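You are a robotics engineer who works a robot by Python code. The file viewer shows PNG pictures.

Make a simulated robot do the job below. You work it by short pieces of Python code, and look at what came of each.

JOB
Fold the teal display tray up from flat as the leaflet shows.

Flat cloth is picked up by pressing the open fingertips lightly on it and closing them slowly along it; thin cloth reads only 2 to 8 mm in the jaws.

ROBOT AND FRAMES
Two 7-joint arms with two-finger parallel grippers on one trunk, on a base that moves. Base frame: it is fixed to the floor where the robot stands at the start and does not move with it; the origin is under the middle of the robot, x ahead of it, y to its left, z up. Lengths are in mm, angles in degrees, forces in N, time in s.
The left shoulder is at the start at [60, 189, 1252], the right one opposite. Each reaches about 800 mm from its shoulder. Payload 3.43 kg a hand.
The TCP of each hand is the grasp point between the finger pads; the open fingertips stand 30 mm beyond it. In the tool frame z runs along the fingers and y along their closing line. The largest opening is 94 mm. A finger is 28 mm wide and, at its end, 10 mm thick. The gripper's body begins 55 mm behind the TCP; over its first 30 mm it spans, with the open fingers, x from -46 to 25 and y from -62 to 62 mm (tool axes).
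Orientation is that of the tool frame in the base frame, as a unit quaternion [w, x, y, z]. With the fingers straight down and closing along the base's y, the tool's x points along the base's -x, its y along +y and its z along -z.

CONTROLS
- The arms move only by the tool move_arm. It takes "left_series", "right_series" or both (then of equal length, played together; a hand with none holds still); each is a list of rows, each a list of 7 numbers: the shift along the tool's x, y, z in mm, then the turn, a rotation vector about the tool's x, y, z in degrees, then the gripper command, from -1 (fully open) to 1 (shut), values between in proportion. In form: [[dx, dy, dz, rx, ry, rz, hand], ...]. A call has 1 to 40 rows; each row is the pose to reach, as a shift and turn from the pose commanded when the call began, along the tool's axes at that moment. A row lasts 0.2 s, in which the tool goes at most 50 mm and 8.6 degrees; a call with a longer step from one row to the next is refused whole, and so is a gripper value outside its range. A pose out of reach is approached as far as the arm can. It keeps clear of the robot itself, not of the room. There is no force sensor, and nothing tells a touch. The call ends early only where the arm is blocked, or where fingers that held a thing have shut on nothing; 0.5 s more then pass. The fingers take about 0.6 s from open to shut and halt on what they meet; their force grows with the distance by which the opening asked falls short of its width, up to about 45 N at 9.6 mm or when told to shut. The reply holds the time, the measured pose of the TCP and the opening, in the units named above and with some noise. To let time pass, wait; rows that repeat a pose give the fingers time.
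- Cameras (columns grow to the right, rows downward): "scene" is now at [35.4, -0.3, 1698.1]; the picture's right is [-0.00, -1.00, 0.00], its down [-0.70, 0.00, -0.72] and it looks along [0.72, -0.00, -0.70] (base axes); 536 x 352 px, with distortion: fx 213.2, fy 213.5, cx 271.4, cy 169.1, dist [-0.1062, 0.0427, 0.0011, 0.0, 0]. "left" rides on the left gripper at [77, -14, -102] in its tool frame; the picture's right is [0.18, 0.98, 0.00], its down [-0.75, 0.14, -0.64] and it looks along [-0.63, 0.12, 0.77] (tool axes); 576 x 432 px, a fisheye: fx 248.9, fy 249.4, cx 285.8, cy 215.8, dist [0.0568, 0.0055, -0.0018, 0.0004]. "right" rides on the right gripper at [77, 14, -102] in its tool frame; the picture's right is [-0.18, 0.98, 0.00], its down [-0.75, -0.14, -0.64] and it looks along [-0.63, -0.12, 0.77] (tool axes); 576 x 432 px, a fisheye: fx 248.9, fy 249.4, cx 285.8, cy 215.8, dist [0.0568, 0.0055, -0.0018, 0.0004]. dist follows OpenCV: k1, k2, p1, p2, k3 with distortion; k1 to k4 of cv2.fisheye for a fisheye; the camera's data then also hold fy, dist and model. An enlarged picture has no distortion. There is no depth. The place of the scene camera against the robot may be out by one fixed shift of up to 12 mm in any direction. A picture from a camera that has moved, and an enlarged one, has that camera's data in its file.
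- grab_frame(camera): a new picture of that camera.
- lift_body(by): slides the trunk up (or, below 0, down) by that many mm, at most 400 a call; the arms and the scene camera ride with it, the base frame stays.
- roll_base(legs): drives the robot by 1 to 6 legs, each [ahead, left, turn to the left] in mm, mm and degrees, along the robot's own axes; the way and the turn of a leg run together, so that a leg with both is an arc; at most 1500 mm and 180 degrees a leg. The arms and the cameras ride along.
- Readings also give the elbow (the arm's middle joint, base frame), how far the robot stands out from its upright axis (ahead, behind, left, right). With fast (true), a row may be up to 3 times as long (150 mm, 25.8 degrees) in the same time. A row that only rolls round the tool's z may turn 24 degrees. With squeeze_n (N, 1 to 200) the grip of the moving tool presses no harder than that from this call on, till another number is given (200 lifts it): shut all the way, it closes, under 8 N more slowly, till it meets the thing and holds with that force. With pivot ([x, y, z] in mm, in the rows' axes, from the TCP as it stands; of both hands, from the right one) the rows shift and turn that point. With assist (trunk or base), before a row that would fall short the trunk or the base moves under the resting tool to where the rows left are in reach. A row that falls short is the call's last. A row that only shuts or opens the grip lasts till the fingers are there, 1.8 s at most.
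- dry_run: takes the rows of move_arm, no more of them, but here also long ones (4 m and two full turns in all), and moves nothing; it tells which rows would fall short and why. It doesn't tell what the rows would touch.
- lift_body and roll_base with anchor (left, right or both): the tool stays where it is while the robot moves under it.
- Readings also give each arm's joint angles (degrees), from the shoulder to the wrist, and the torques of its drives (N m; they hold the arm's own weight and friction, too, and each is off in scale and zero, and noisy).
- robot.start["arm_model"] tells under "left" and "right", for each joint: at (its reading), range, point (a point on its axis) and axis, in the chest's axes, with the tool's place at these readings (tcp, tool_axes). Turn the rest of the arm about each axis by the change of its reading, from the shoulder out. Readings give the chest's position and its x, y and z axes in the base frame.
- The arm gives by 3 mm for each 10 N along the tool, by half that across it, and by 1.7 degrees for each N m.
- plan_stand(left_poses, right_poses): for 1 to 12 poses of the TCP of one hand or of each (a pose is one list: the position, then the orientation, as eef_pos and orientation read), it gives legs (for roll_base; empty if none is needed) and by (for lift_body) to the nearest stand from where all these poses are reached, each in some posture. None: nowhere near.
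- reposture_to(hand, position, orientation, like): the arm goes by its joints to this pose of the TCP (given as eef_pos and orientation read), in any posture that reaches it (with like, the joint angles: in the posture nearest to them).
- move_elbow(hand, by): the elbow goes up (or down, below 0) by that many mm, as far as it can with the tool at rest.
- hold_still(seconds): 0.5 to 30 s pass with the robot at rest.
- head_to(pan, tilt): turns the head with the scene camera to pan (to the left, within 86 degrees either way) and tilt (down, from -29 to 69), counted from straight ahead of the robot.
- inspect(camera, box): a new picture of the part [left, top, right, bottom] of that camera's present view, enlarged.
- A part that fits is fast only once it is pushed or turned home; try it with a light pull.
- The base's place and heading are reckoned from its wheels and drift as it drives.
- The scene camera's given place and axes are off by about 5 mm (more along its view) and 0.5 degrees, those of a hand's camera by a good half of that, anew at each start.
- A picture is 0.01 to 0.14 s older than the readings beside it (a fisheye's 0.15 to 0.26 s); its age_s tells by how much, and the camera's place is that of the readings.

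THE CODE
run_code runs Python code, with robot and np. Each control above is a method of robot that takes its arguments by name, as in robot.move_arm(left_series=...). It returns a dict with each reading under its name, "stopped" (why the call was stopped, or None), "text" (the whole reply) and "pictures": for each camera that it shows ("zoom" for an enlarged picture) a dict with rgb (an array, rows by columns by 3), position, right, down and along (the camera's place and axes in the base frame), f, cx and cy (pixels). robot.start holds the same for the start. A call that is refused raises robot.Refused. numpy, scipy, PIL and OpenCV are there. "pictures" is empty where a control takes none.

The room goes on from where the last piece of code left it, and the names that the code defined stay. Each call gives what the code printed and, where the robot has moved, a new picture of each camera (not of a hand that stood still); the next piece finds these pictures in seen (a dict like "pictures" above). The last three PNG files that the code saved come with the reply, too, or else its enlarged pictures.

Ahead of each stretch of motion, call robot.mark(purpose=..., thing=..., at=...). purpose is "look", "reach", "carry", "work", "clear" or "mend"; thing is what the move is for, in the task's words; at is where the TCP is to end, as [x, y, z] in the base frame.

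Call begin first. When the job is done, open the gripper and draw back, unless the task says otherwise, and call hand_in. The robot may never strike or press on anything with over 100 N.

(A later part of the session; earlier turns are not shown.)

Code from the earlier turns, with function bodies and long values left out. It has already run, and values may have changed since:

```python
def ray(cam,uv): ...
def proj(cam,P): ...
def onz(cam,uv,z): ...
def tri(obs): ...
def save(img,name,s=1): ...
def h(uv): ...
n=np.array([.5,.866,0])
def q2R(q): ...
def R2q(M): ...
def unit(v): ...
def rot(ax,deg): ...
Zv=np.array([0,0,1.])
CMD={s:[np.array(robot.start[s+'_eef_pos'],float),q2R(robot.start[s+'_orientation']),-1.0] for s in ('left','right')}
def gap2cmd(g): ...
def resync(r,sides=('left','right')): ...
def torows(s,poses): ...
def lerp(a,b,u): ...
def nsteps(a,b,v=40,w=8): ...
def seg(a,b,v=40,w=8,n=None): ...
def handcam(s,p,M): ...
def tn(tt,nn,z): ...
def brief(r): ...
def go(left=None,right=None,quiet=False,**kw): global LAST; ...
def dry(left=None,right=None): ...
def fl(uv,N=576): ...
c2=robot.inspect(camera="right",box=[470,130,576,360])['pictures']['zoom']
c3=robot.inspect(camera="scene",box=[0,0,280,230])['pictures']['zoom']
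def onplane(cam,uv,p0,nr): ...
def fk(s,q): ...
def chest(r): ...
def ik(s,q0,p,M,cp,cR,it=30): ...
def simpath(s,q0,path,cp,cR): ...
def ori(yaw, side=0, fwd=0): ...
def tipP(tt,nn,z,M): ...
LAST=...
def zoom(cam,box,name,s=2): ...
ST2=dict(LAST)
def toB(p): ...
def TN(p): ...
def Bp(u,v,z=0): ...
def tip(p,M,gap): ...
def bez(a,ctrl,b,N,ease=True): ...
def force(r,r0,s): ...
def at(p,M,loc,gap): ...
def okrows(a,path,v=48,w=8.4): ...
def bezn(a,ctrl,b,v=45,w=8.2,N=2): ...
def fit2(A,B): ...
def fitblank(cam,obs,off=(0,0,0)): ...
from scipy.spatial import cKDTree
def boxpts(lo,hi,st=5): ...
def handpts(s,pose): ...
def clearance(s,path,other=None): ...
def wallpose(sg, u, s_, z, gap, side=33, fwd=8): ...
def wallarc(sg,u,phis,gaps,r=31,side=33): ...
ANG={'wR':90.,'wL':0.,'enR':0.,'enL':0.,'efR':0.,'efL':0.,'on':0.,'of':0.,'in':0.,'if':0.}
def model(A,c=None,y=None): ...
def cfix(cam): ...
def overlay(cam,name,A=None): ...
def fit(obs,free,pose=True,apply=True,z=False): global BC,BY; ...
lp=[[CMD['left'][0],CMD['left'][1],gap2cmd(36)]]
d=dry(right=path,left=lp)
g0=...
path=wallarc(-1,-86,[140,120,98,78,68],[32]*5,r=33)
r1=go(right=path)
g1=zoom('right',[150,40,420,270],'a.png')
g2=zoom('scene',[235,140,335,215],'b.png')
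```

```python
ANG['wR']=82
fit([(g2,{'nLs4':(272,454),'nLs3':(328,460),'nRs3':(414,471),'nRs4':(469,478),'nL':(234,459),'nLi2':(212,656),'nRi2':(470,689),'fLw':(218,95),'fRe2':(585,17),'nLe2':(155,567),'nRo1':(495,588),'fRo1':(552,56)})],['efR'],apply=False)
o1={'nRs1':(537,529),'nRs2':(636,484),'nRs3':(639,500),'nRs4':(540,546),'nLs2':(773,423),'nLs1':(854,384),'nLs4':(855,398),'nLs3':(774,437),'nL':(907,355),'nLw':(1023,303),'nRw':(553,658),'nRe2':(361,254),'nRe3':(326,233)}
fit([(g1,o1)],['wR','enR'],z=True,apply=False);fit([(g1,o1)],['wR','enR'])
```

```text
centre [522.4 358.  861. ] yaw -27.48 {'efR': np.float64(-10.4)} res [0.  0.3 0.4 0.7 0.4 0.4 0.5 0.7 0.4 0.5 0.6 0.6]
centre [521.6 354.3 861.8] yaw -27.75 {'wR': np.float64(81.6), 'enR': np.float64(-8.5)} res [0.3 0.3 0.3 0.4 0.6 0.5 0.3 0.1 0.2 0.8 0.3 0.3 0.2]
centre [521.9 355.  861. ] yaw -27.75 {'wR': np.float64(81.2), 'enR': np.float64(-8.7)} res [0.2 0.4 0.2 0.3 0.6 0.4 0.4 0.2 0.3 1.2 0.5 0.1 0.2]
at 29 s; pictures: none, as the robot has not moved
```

```python
BC=tn(522.3,357,861);BY=-27.5;ANG['efR']=-9
UL=-85
preL=wallpose(1,UL-2,54,-8,94);stL=wallpose(1,UL,33,-24,94)
L0=CMD['left']
pl=bez(L0,[L0[0]+Zv*70,preL[0]+Zv*55+n*25],preL,10)+[wallpose(1,UL,42,-20,94),stL]
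Mh=ori(BY,0,2)
hold=at(Bp(46,-17,4),Mh,(13,0,30),48)
R0=CMD['right']
up=[R0[0]+Zv*22,R0[1],R0[2]]
pr=[lerp(R0,up,.35),up]+bez(up,[up[0]+Zv*50,hold[0]+Zv*125],hold,12)
pr+=[at(Bp(46,-17,z),Mh,(13,0,30),48) for z in (-2,-6.5)]
print(okrows(L0,pl),okrows(R0,pr))
def traypts(A=None,skip=()):
    P,polys=model(A or ANG);out=[]
    for pl_ in polys:
        if 's1' in pl_[0] or any(k in pl_[1] for k in skip): continue
        W=np.array([P[k] for k in pl_]);c=W.mean(0)
        for i in range(len(W)):
            a_,b_=W[i],W[(i+1)%len(W)]
            E=np.linspace(a_,b_,max(2,int(np.linalg.norm(a_-b_)/2)))
            for f in np.linspace(0.1,1,10): out.append(c+(E-c)*f)
    return np.vstack(out)
def trayclear(s,path,A=None,skip=(),zmin=3):
    T=traypts(A,skip);T=cKDTree(T[T[:,2]>BC[2]+zmin]);pr_=CMD[s];out=[]
    for x in path:
        out.append(min(T.query(handpts(s,lerp(pr_,x,u)))[0].min() for u in (.33,.67,1)));pr_=x
    print(s,'tray clear',np.array(out))
print(clearance('left',pl+[pl[-1]]*4,pr).T[0]);clearance('right',pr,pl);trayclear('right',pr);trayclear('left',pl,zmin=-5)
print(dry(left=pl,right=pr))
```

```text
True True
left min clear hand/leaf/table/wall [ 41.7 188.7   7.   10. ] [15  0  0  8] q_end [  3.9  33.3  71.1  66.2  81.4  34.1 -85.3] ikerr 0.2
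[57.5 66.3 75.5 61.  52.1 57.  60.3 69.5 83.5 97.1 90.9 70.2 55.8 46.9
 43.9 41.7]
right min clear hand/leaf/table/wall [ 41.7  40.2   0.  227.5] [15  0 14 13] q_end [-22.   79.3  -4.5  71.9  -1.8  31.5  28.7] ikerr 0.1
right tray clear [ 9.2  8.4 14.9 22.2 30.3 37.7 43.3 46.2 43.1 34.8 23.8 17.2 13.3 10.7
  9.9  9.2]
left tray clear [19.1 18.9 23.1 31.2 36.8 34.3 29.2 20.6 13.1 12.2  9.5  4.1]
every row is in reach
at 29 s; pictures: scene
```

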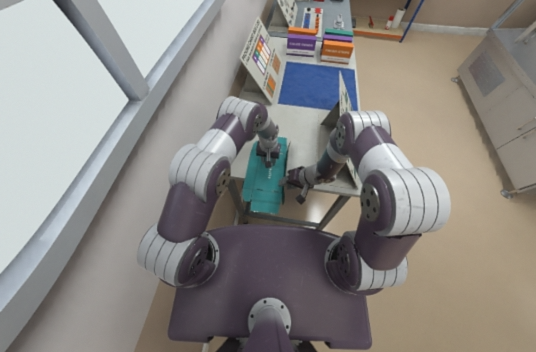

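```python
w1=zoom('scene',[60,20,220,200],'a.png')
cp,cR=chest(LAST)
for side in (33,28):
    preL=wallpose(1,UL-2,50,-8,94,side);stL=wallpose(1,UL,33,-26,94,side)
    pl=bez(L0,[L0[0]+Zv*70,preL[0]+Zv*55+n*12],preL,10)+[wallpose(1,UL,42,-20,94,side),stL]
    q,w,sim=simpath('left',LAST['left_joint angles'],pl,cp,cR)
    print(side,[TN(x[1][3]).round().tolist() for x in sim[6:]],[TN(x[1][2]).round().tolist() for x in sim[9:10]]);clearance('left',pl,pr)
print(TN(np.array(ST2['left_elbow'])),TN(np.array(LAST['right_elbow'])))
```

```text
33 [[320.0, 506.0, 1371.0], [314.0, 519.0, 1358.0], [313.0, 529.0, 1342.0], [314.0, 529.0, 1334.0], [318.0, 524.0, 1322.0], [319.0, 518.0, 1317.0]] [[169.0, 491.0, 1397.0]]
left min clear hand/leaf/table/wall [ 45.5 188.5   7.   16.1] [4 0 0 8] q_end [  3.9  33.5  71.7  65.3  81.2  34.2 -85. ] ikerr 0.2
28 [[317.0, 495.0, 1373.0], [310.0, 506.0, 1362.0], [307.0, 514.0, 1347.0], [308.0, 514.0, 1338.0], [312.0, 508.0, 1327.0], [313.0, 502.0, 1321.0]] [[161.0, 485.0, 1402.0]]
left min clear hand/leaf/table/wall [ 43.9 188.5   7.3  36.9] [4 0 0 8] q_end [  0.3  29.8  75.7  63.6  81.1  28.8 -81.8] ikerr 0.0
[ 290.9  462.4 1492.1] [ 356.9  147.  1360.5]
at 29 s; pictures: a.png
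```

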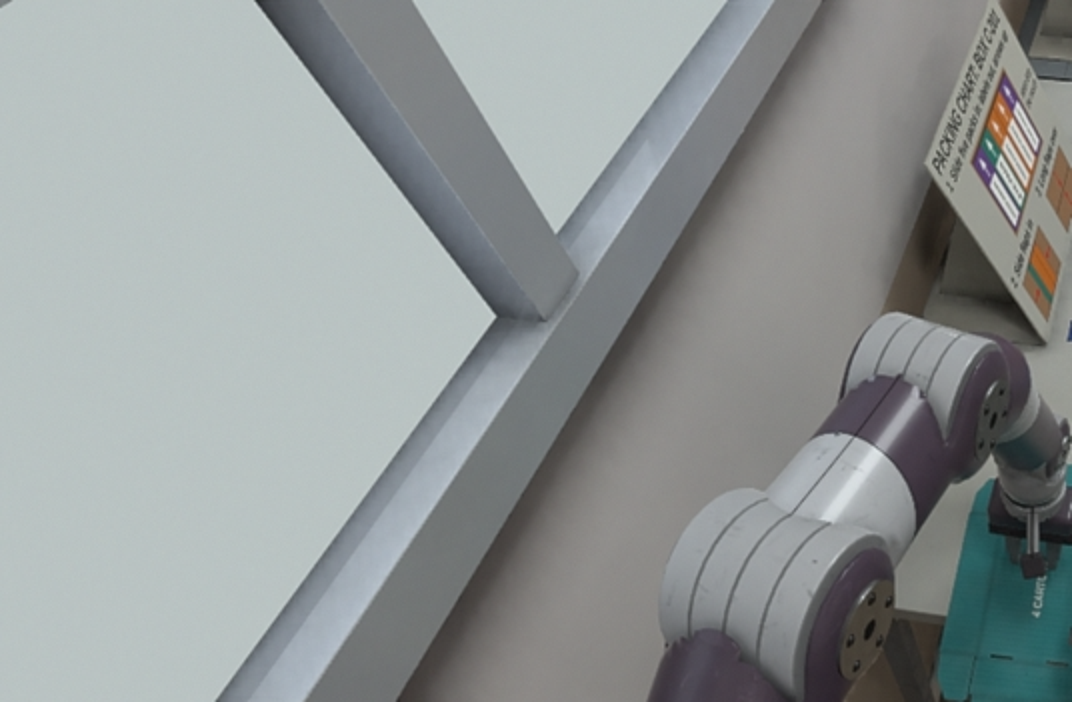

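```python
def shift(cam,hd):
    c=dict(cam);c['position']=cam['position']-rot(Zv,hd)@np.array([10.5,4,6.]);return c
for A,B,C in [((500,335),(496,317),(202,471)),((549,328),(579,273),(234,473)),((517,340),(544,320),None)]:
    p,e=tri([(shift(c3,0),h(A)),(shift(w1,-22.3),h(B))]);print(TN(p),e)
    if C: p,e=tri([(shift(c3,0),h(A)),(shift(w1,-22.3),h(B)),(c2,fl(C))]);print('  3:',TN(p),e)
# elbow half width from the picture
cp,cR=chest(LAST);_,_,pts,axs=fk('left',LAST['left_joint angles'])
for j in (2,3):
    pe=cp+cR@pts[j];ax=cR@axs[j]
    print(j,[(w_,(proj(shift(w1,-22.3),pe+ax*w_)*2).round().tolist()) for w_ in (-60,-50,0,50,60)])
```

```text
[ 351.7  629.6 1380.1] [3.4, 3.4]
  3: [ 342.2  611.7 1393.8] [3.3, 6.9, 6.1]
[ 392.8  602.7 1378.3] [1.6, 1.6]
  3: [ 386.6  591.7 1387.9] [2.6, 5.2, 6.4]
[ 350.1  598.4 1383.6] [3.0, 3.0]
2 [(-60, [[882.0, 635.0]]), (-50, [[864.0, 628.0]]), (0, [[776.0, 594.0]]), (50, [[692.0, 562.0]]), (60, [[676.0, 556.0]])]
3 [(-60, [[1014.0, 422.0]]), (-50, [[998.0, 417.0]]), (0, [[924.0, 393.0]]), (50, [[853.0, 371.0]]), (60, [[839.0, 367.0]])]
at 29 s; pictures: none, as the robot has not moved
```

```python
trayclear('left',pl,zmin=-5)
d=dry(left=pl,right=pr);print(d,okrows(L0,pl))
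if d.startswith('every'):
    robot.mark(purpose="reach",thing="left long wall",at=stL[0].tolist())
    r0=go(left=pl,right=pr);print(TN(np.array(r0['left_elbow'])))
    g1=zoom('left',[150,40,420,270],'a.png');g2=zoom('scene',[225,140,325,215],'b.png');overlay(g1,'a.png')
```

```text
left tray clear [19.1 19.2 23.9 31.7 37.2 34.2 25.8 16.2  7.2  7.1  8.   2.9]
every row is in reach True
t=32.6 stopped=None
 left: [581.9 150.3 884.3] err=[-0.7  1.7  1. ] rerr=[ 0.  -0.2  0.1] gap=94.0 q=[0.3, 28.0, 76.8, 64.2, 81.2, 28.7, -81.9] tq=[-0.74, -10.78, -7.39, -2.04, 0.04, 0.53, 0.06]
 right: [675.3   5.6 892.6] err=[ 0.9 -0.6  7.7] rerr=[-0.1  0.   0.1] gap=48.1 q=[-22.0, 75.4, -0.1, 71.0, -1.8, 32.0, 28.6] tq=[-0.27, -10.0, -4.32, -1.58, 0.13, -0.33, -0.05]
[ 309.7  502.8 1321. ]
at 33 s; pictures: scene, right, left, b.png, a.png
```

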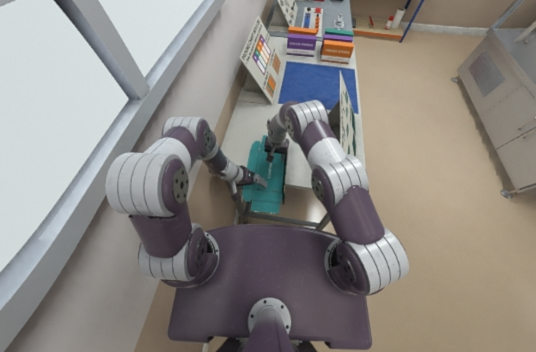

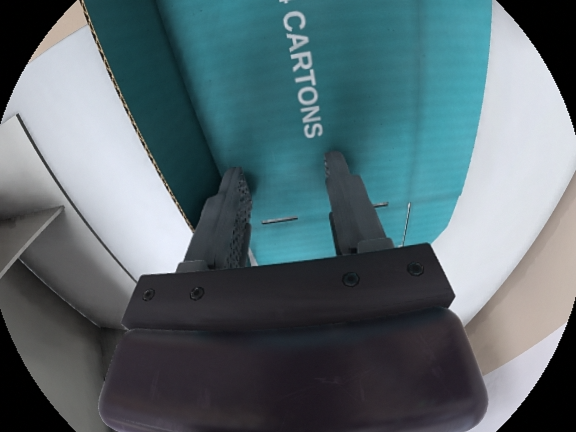

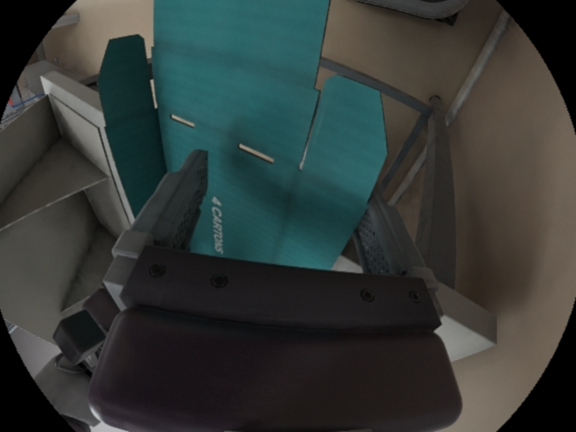

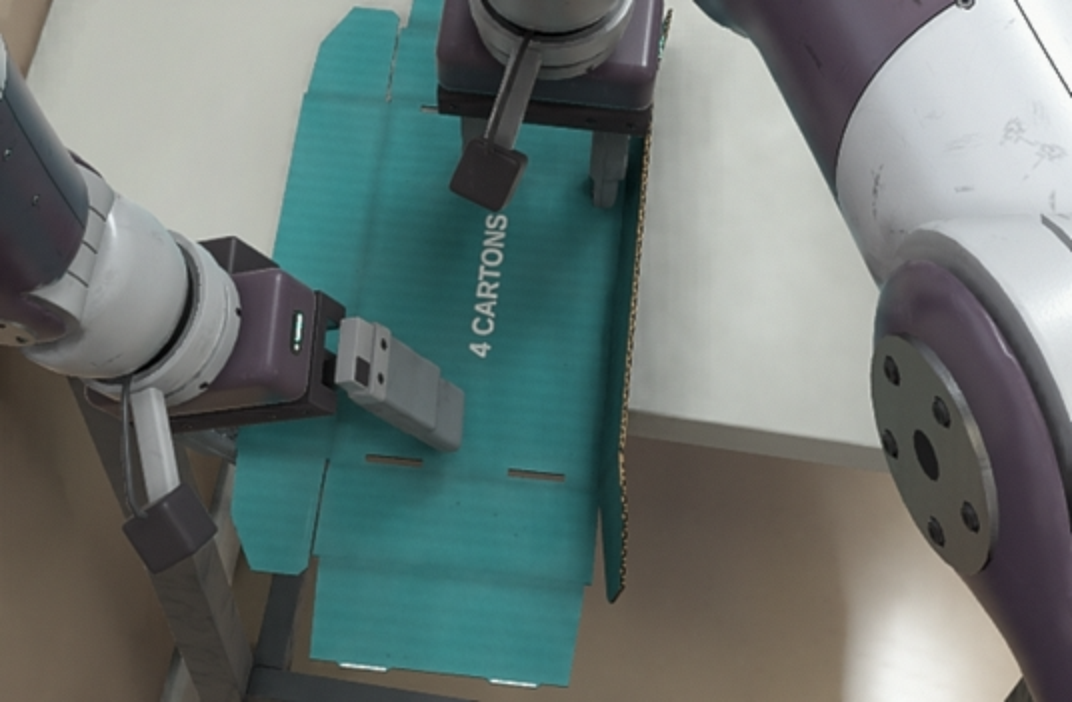

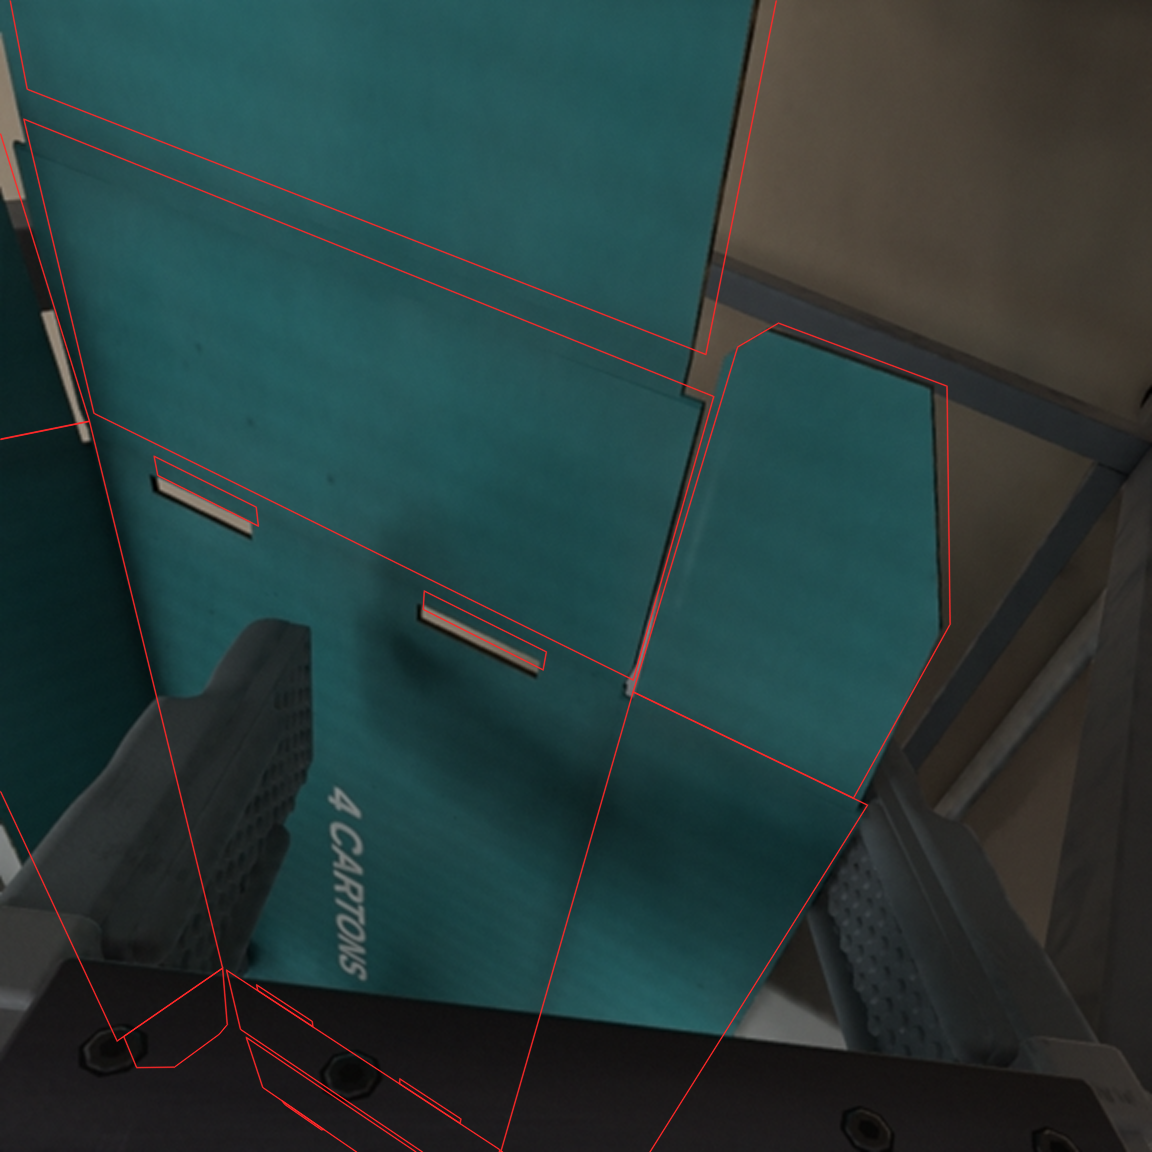

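```python
ph=list(np.arange(0,133,12))+[142]
gs=[94,90,84,76,66,56,46,38,32,32,32,32,32]
foldL=[wallpose(1,UL,31,z,94,28) for z in (-20,-13,-6)]+[wallarc(1,UL,[f],[g],r=31+2*f/142,side=28+3*f/142)[0] for f,g in zip(ph,gs)]
clearance('left',foldL);d=dry(left=foldL);print(d)
if d.startswith('every'):
    robot.mark(purpose="work",thing="left long wall",at=foldL[-1][0].tolist())
    r1=go(left=foldL)
    g1=zoom('left',[130,20,400,270],'a.png');g2=zoom('scene',[225,140,325,215],'b.png');g3=zoom('right',[170,0,510,270],'c.png')
```

```text
left min clear hand/leaf/table/wall [ 24.9 243.3  19.9  50.2] [15  0  0  8] q_end [ -3.7  22.7  75.9  68.7  82.8  31.1 -78.5] ikerr 0.1
every row is in reach
t=36.1 stopped=None
 left: [568.8 124.5 916.2] err=[-0.   2.4  1.2] rerr=[0.3 0.1 0. ] gap=32.3 q=[-3.5, 21.5, 76.5, 69.1, 82.3, 31.0, -78.1] tq=[-1.19, -9.58, -6.4, -0.75, -0.08, 0.91, 0.09]
 right: [675.3   5.1 892.6] err=[ 0.9 -1.1  7.7] rerr=[0.  0.1 0.4] gap=48.2 q=[-21.9, 75.5, -0.2, 70.8, -1.7, 32.3, 28.1] tq=[-0.64, -10.63, -4.6, -1.89, 0.36, -0.52, 0.19]
at 36 s; pictures: scene, left, a.png, b.png, c.png
```

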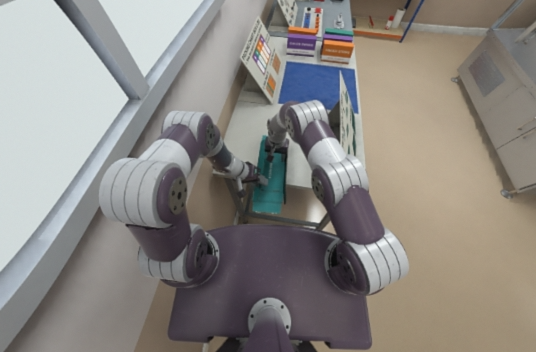

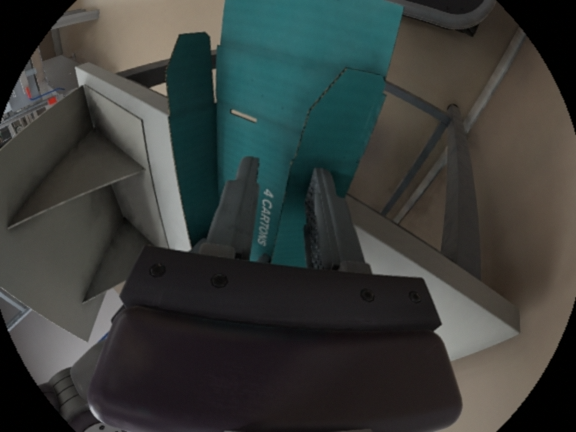

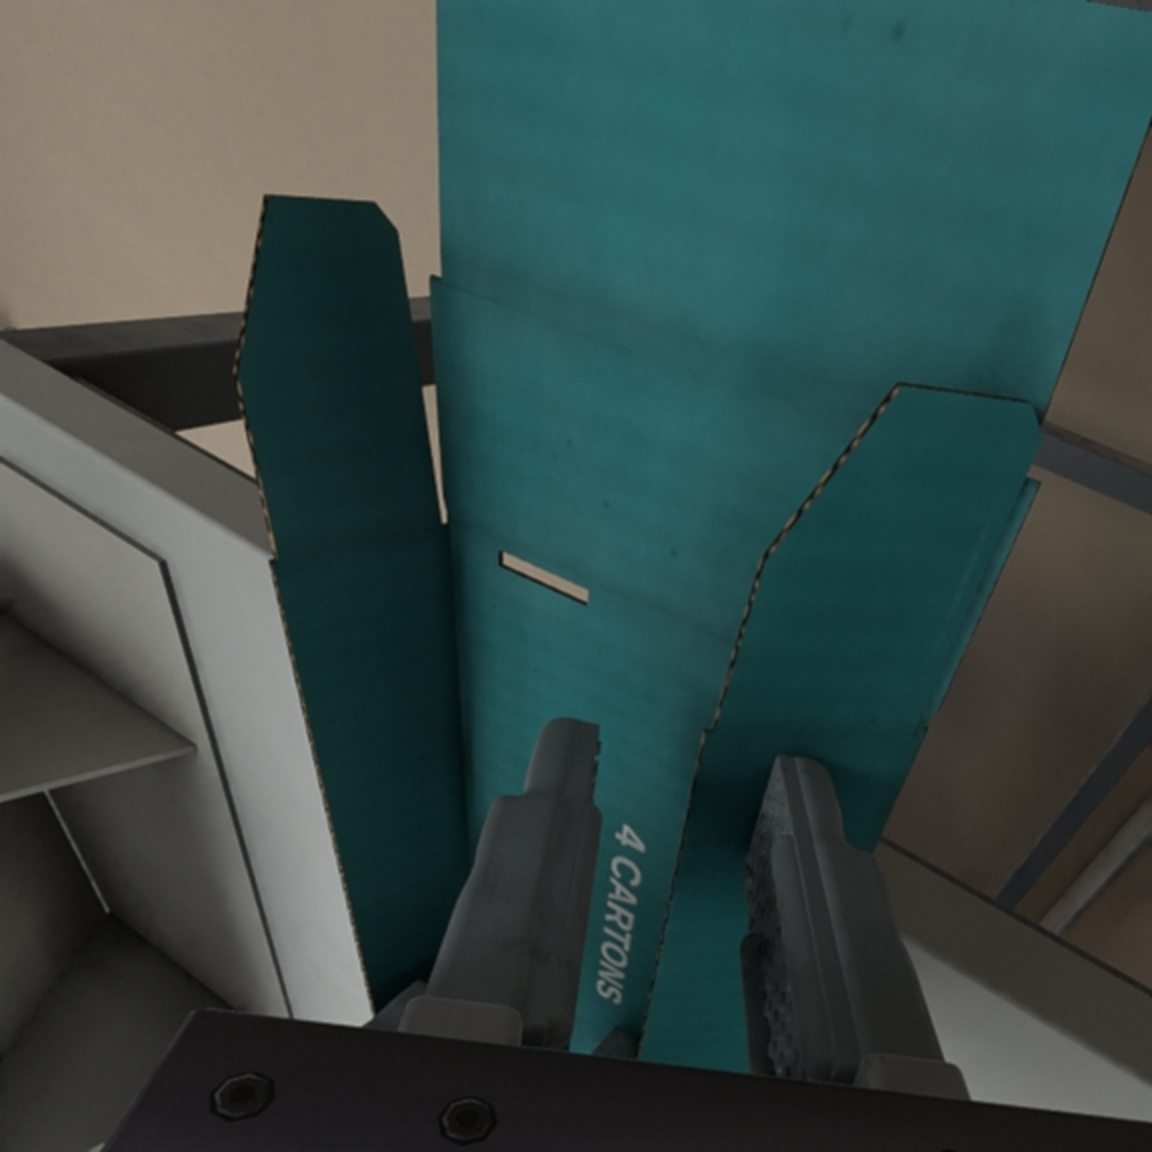

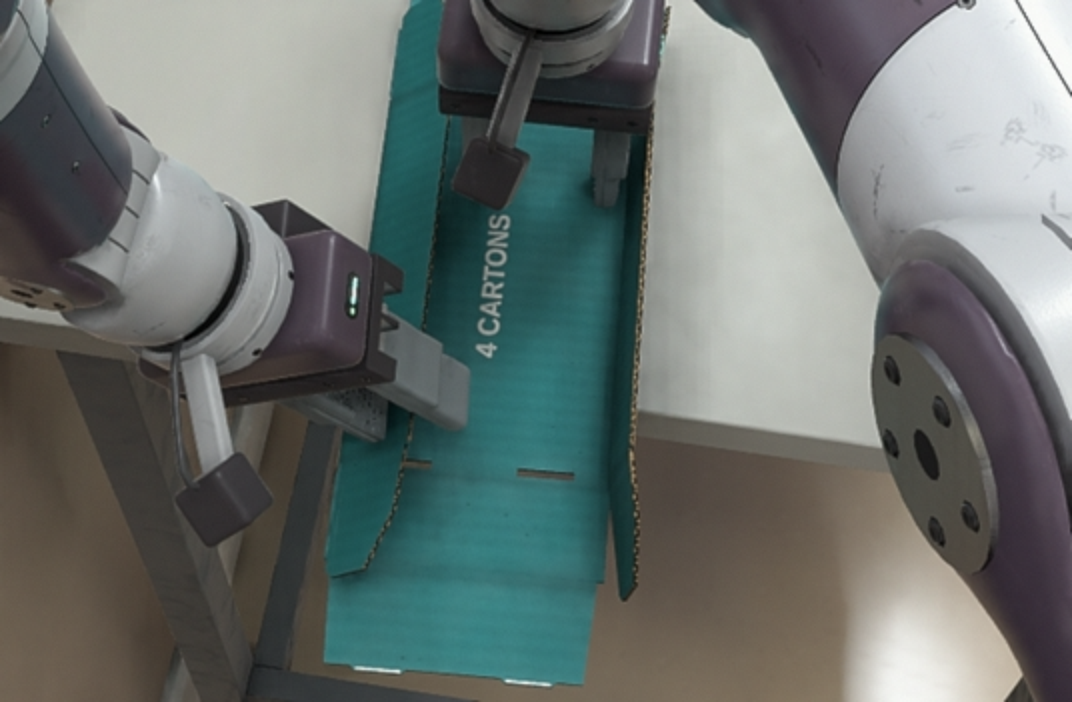

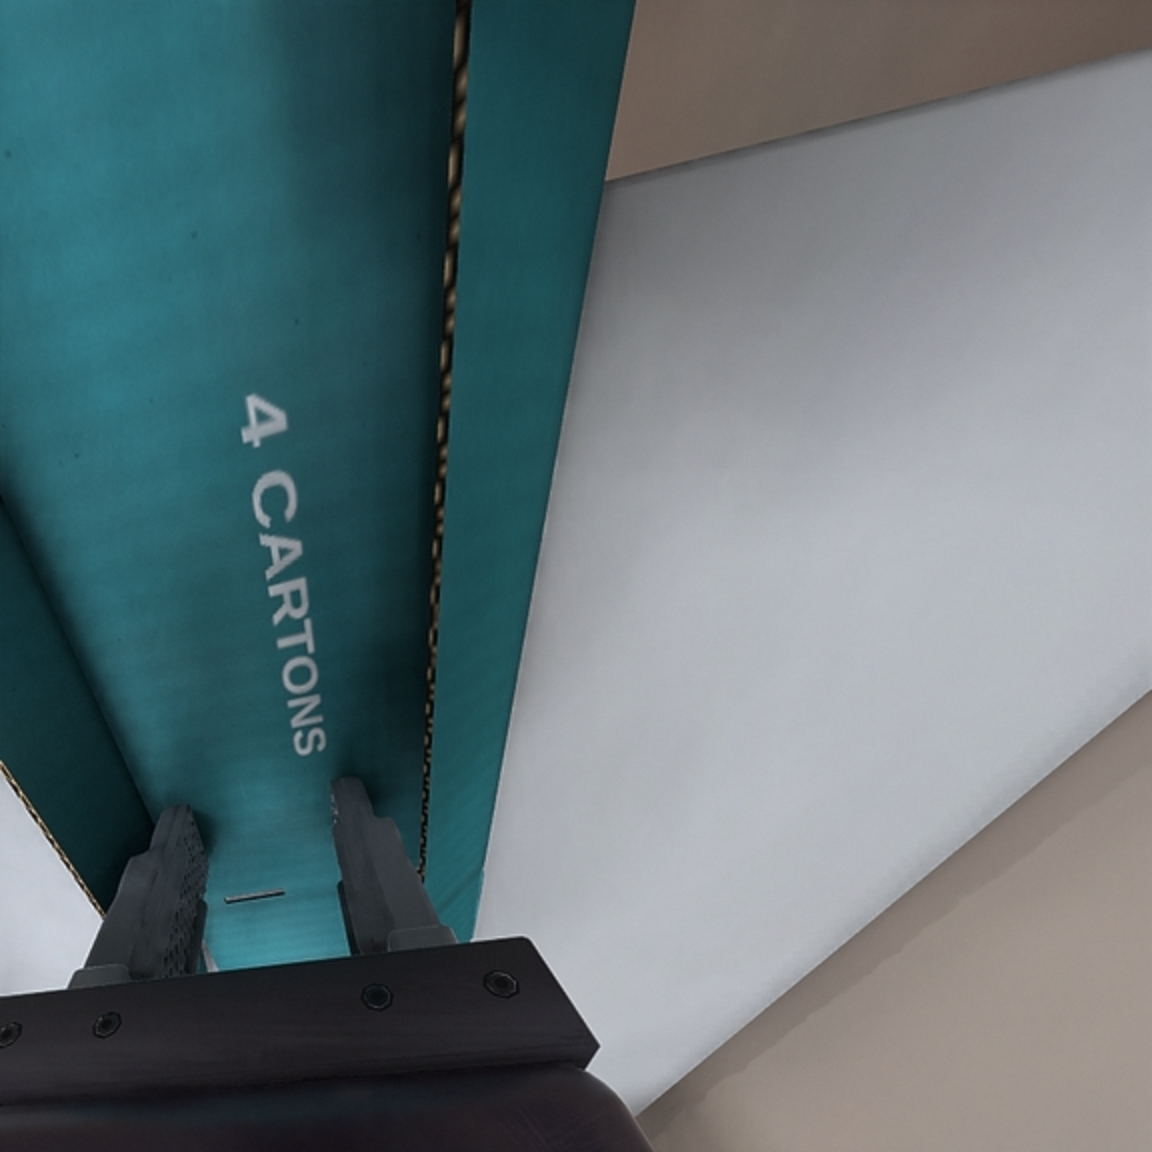

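```python
ANG['wL']=135
o1={'nRs1':(499,550),'nRs2':(587,589),'nRs3':(588,605),'nRs4':(499,566),'nRo1':(430,276),'nLo1':(1040,483),'nRw':(272,560),'nRe2':(265,196),'nLw':(703,732),'nLe2':(897,384),'nLe1':(765,556),'nR':(445,524)}
fit([(g1,o1)],['wL','enL','wR','enR'],z=True,apply=False)
fit([(g2,{'nRs3':(517,467),'nRs4':(574,472),'nLi2':(323,661),'nRi2':(584,685),'nRo1':(604,583),'nLe2':(366,569),'nRe2':(636,585)})],['wL','wR'])
```

```text
centre [525.  356.3 861.2] yaw -25.42 {'wL': np.float64(139.4), 'enL': np.float64(3.5), 'wR': np.float64(79.8), 'enR': np.float64(-9.6)} res [0.4 0.3 0.6 0.3 0.3 0.8 0.1 0.1 1.9 0.1 0.4 0.8]
centre [522.6 357.7 861. ] yaw -25.46 {'wL': np.float64(143.4), 'wR': np.float64(79.5)} res [0.4 0.5 0.2 0.6 0.5 0.4 0.2]
at 36 s; pictures: none, as the robot has not moved
```

```python
BC=tn(523.3,357,861);BY=-25.45
path=wallarc(1,UL,[146,151,151],[32]*3,r=34,side=31)+wallarc(1,UL,[135,112,90,72],[32]*4,r=32,side=30)
robot.mark(purpose="work",thing="left long wall",at=path[-1][0].tolist())
r1=go(left=path)
g1=zoom('left',[130,20,400,270],'a.png');g2=zoom('scene',[225,140,325,215],'b.png')
```

```text
t=38.0 stopped=None
 left: [581.  152.8 925.4] err=[-1.3  1.6  0.2] rerr=[-0.2  0.  -0.1] gap=32.2 q=[1.9, 18.9, 76.0, 72.1, 78.7, 31.1, -78.2] tq=[-1.14, -10.34, -7.7, -1.99, 0.18, 0.45, 0.08]
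 right: [675.5   4.9 892.4] err=[ 1.1 -1.3  7.5] rerr=[0.1 0.2 0.5] gap=48.2 q=[-21.9, 75.5, -0.2, 70.9, -1.7, 32.3, 27.9] tq=[-0.73, -11.04, -4.52, -2.22, 0.43, -0.59, 0.31]
at 38 s; pictures: scene, left, a.png, b.png
```

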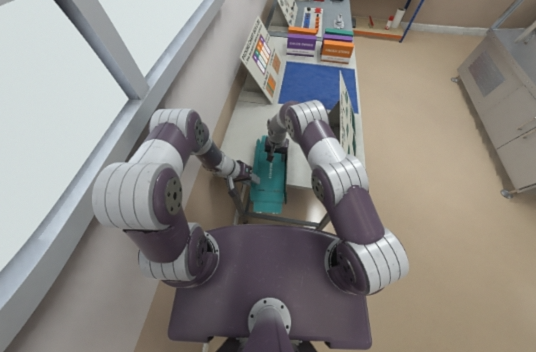

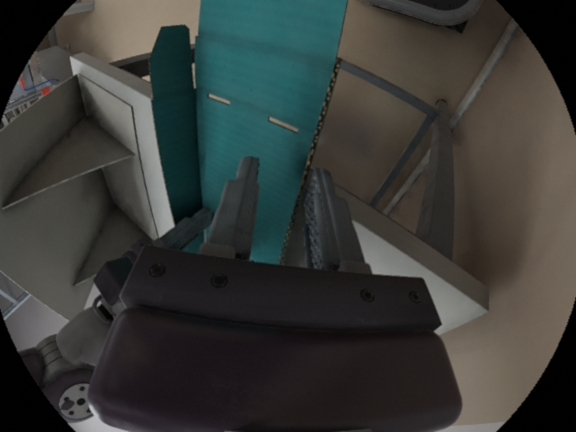

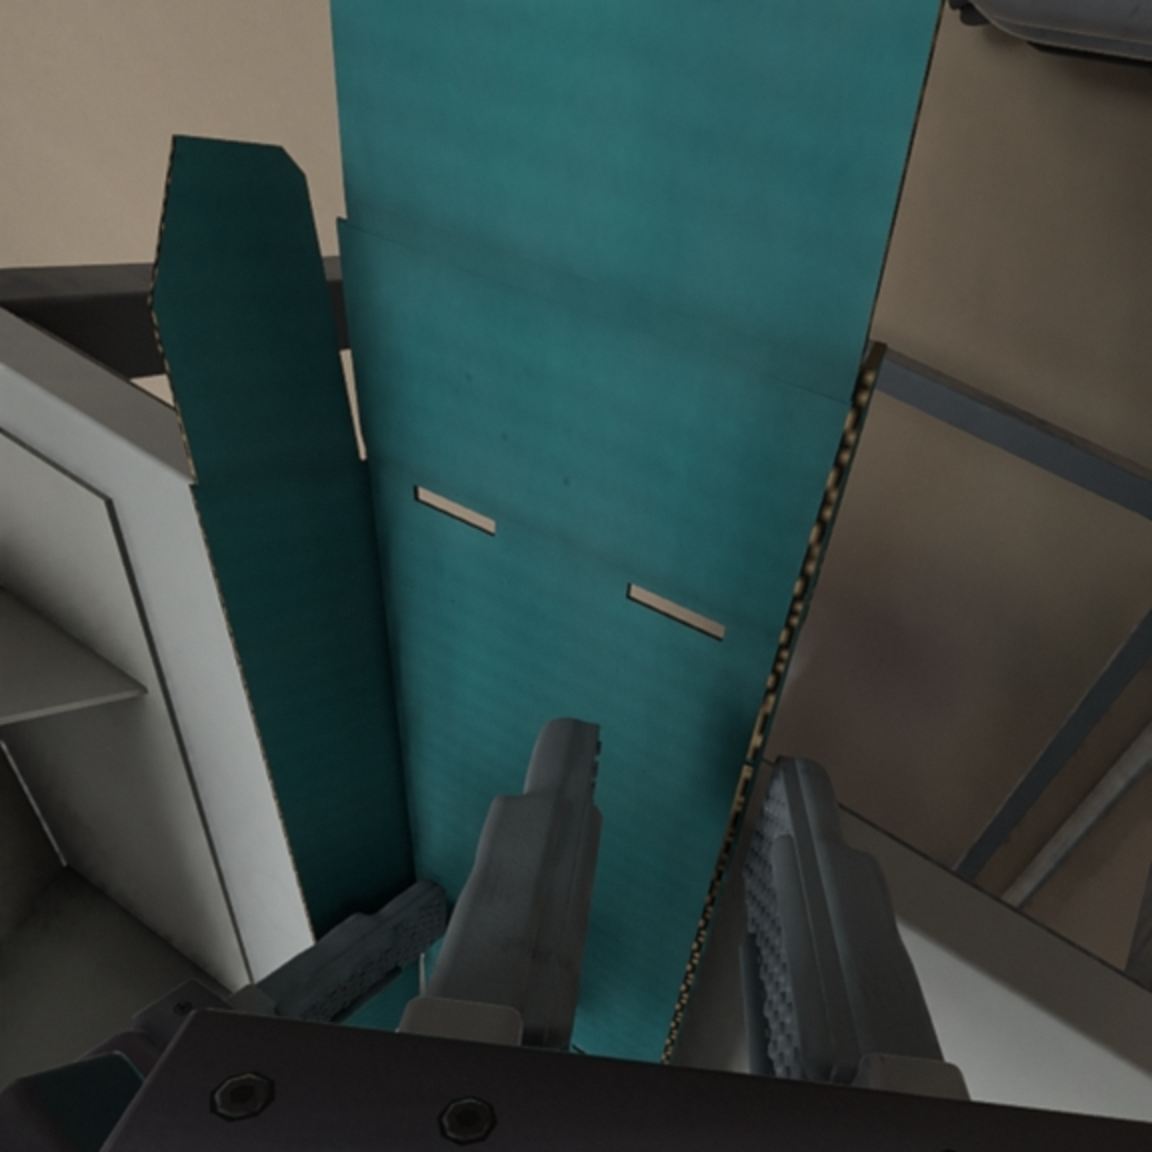

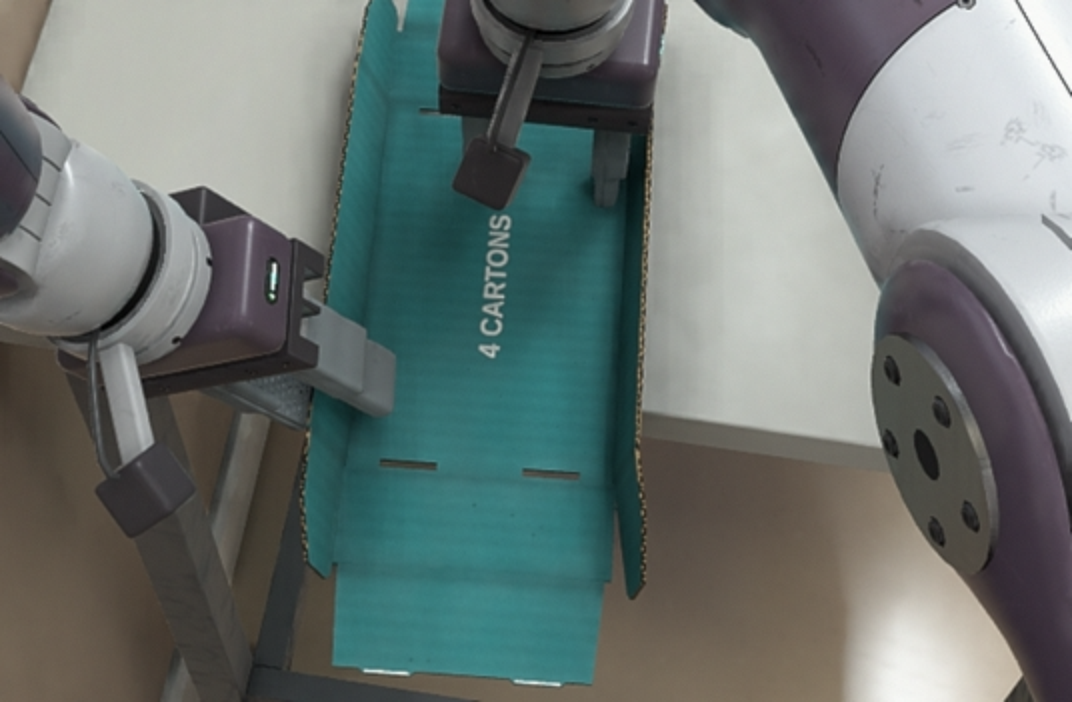

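```python
ANG['wL']=78
o1={'nRs1':(414,484),'nRs2':(494,521),'nRs3':(495,536),'nRs4':(415,500),'nLs2':(627,582),'nLs1':(725,626),'nLs4':(722,641),'nLs3':(627,598),'nRo1':(337,218),'nRw':(193,485),'nRe2':(174,136),'nLw':(747,767),'nLe2':(871,368),'nR':(364,462)}
fit([(g1,o1)],['wL','enL','wR','enR'],z=True,apply=False)
fit([(g2,{'nRs3':(523,467),'nRs4':(580,471),'nLs4':(381,459),'nLs3':(437,463),'nLi2':(332,664),'nRi2':(593,683),'nRo1':(611,581),'nLo1':(333,563),'nLe2':(307,563),'nRe2':(644,583)})],['wL','enR'])
```

```text
centre [525.1 357.2 862.8] yaw -24.26 {'wL': np.float64(75.4), 'enL': np.float64(-0.4), 'wR': np.float64(79.6), 'enR': np.float64(-9.2)} res [0.3 0.1 0.3 0.2 0.3 0.2 0.3 0.1 0.2 0.  0.1 1.  0.3 0.9]
centre [522.2 357.1 861. ] yaw -24.23 {'wL': np.float64(73.3), 'enR': np.float64(-8.3)} res [0.4 0.3 0.4 0.2 1.  0.2 0.3 0.6 0.8 0.2]
at 38 s; pictures: none, as the robot has not moved
```

```python
BC=tn(523,357.1,861);BY=-24.25;ANG['wL']=75;ANG['wR']=79.6
Mp=ori(BY,1,5)
L0=CMD['left'];pin=tip(Bp(-80,68,12),Mp,28)
pl=seg(L0,pin,n=5)+[tip(Bp(-80,66,12),Mp,16),tip(Bp(-80,63,12),Mp,4),tip(Bp(-80,62.3,12),Mp,0),tip(Bp(-80,62.3,12),Mp,0)]
R0=CMD['right'];hov=tip(tn(590,240,861+80),ori(-30),0)
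pr=bez(R0,[R0[0]+Zv*85,R0[0]+Zv*95],hov,9)
trayclear('left',pl);trayclear('right',pr);clearance('left',pl,pr);clearance('right',pr,pl)
d=dry(left=pl,right=pr);print(d,okrows(L0,pl),okrows(R0,pr))
if d.startswith('every'):
    robot.mark(purpose="reach",thing="left long wall",at=pl[-1][0].tolist())
    r1=go(left=pl,right=pr,squeeze_n=30)
    g1=zoom('left',[130,20,400,270],'a.png');g2=zoom('scene',[225,130,335,220],'b.png');g3=zoom('right',[170,0,510,270],'c.png')
```

```text
left tray clear [ 3.7  6.5  9.3 10.3  9.5  1.5  0.4  0.6  0.6]
right tray clear [ 7.7 13.5 19.5 25.1 32.8 37.6 40.6 41.2 48.8]
left min clear hand/leaf/table/wall [ 34.7 262.2  20.7  68.5] [2 7 4 0] q_end [-18.   43.4  33.7  98.1  66.6  -0.5 -50.6] ikerr 0.1
right min clear hand/leaf/table/wall [ 34.7  79.1  12.4 227.7] [2 8 0 0] q_end [-10.   59.7   1.1  86.2   0.1  33.   17.6] ikerr 0.1
every row is in reach True True
t=40.6 stopped=None
 left: [583.  139.3 903. ] err=[1.1 0.3 0.1] rerr=[ 0.1  0.3 -0.1] gap=5.5 q=[-18.0, 42.5, 34.2, 98.5, 67.2, -0.5, -51.1] tq=[-0.64, -12.11, -7.3, -1.09, 0.0, -0.07, 0.02]
 right: [630.7 -86.9 969.6] err=[-0.2  0.3 -1.4] rerr=[-0.2 -0.2  0.2] gap=0.3 q=[-10.1, 58.0, 3.1, 86.5, -0.1, 32.1, 17.7] tq=[-0.33, -16.86, -8.78, -3.87, -0.07, 0.11, -0.04]
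at 41 s; pictures: scene, right, left, a.png, b.png, c.png
```

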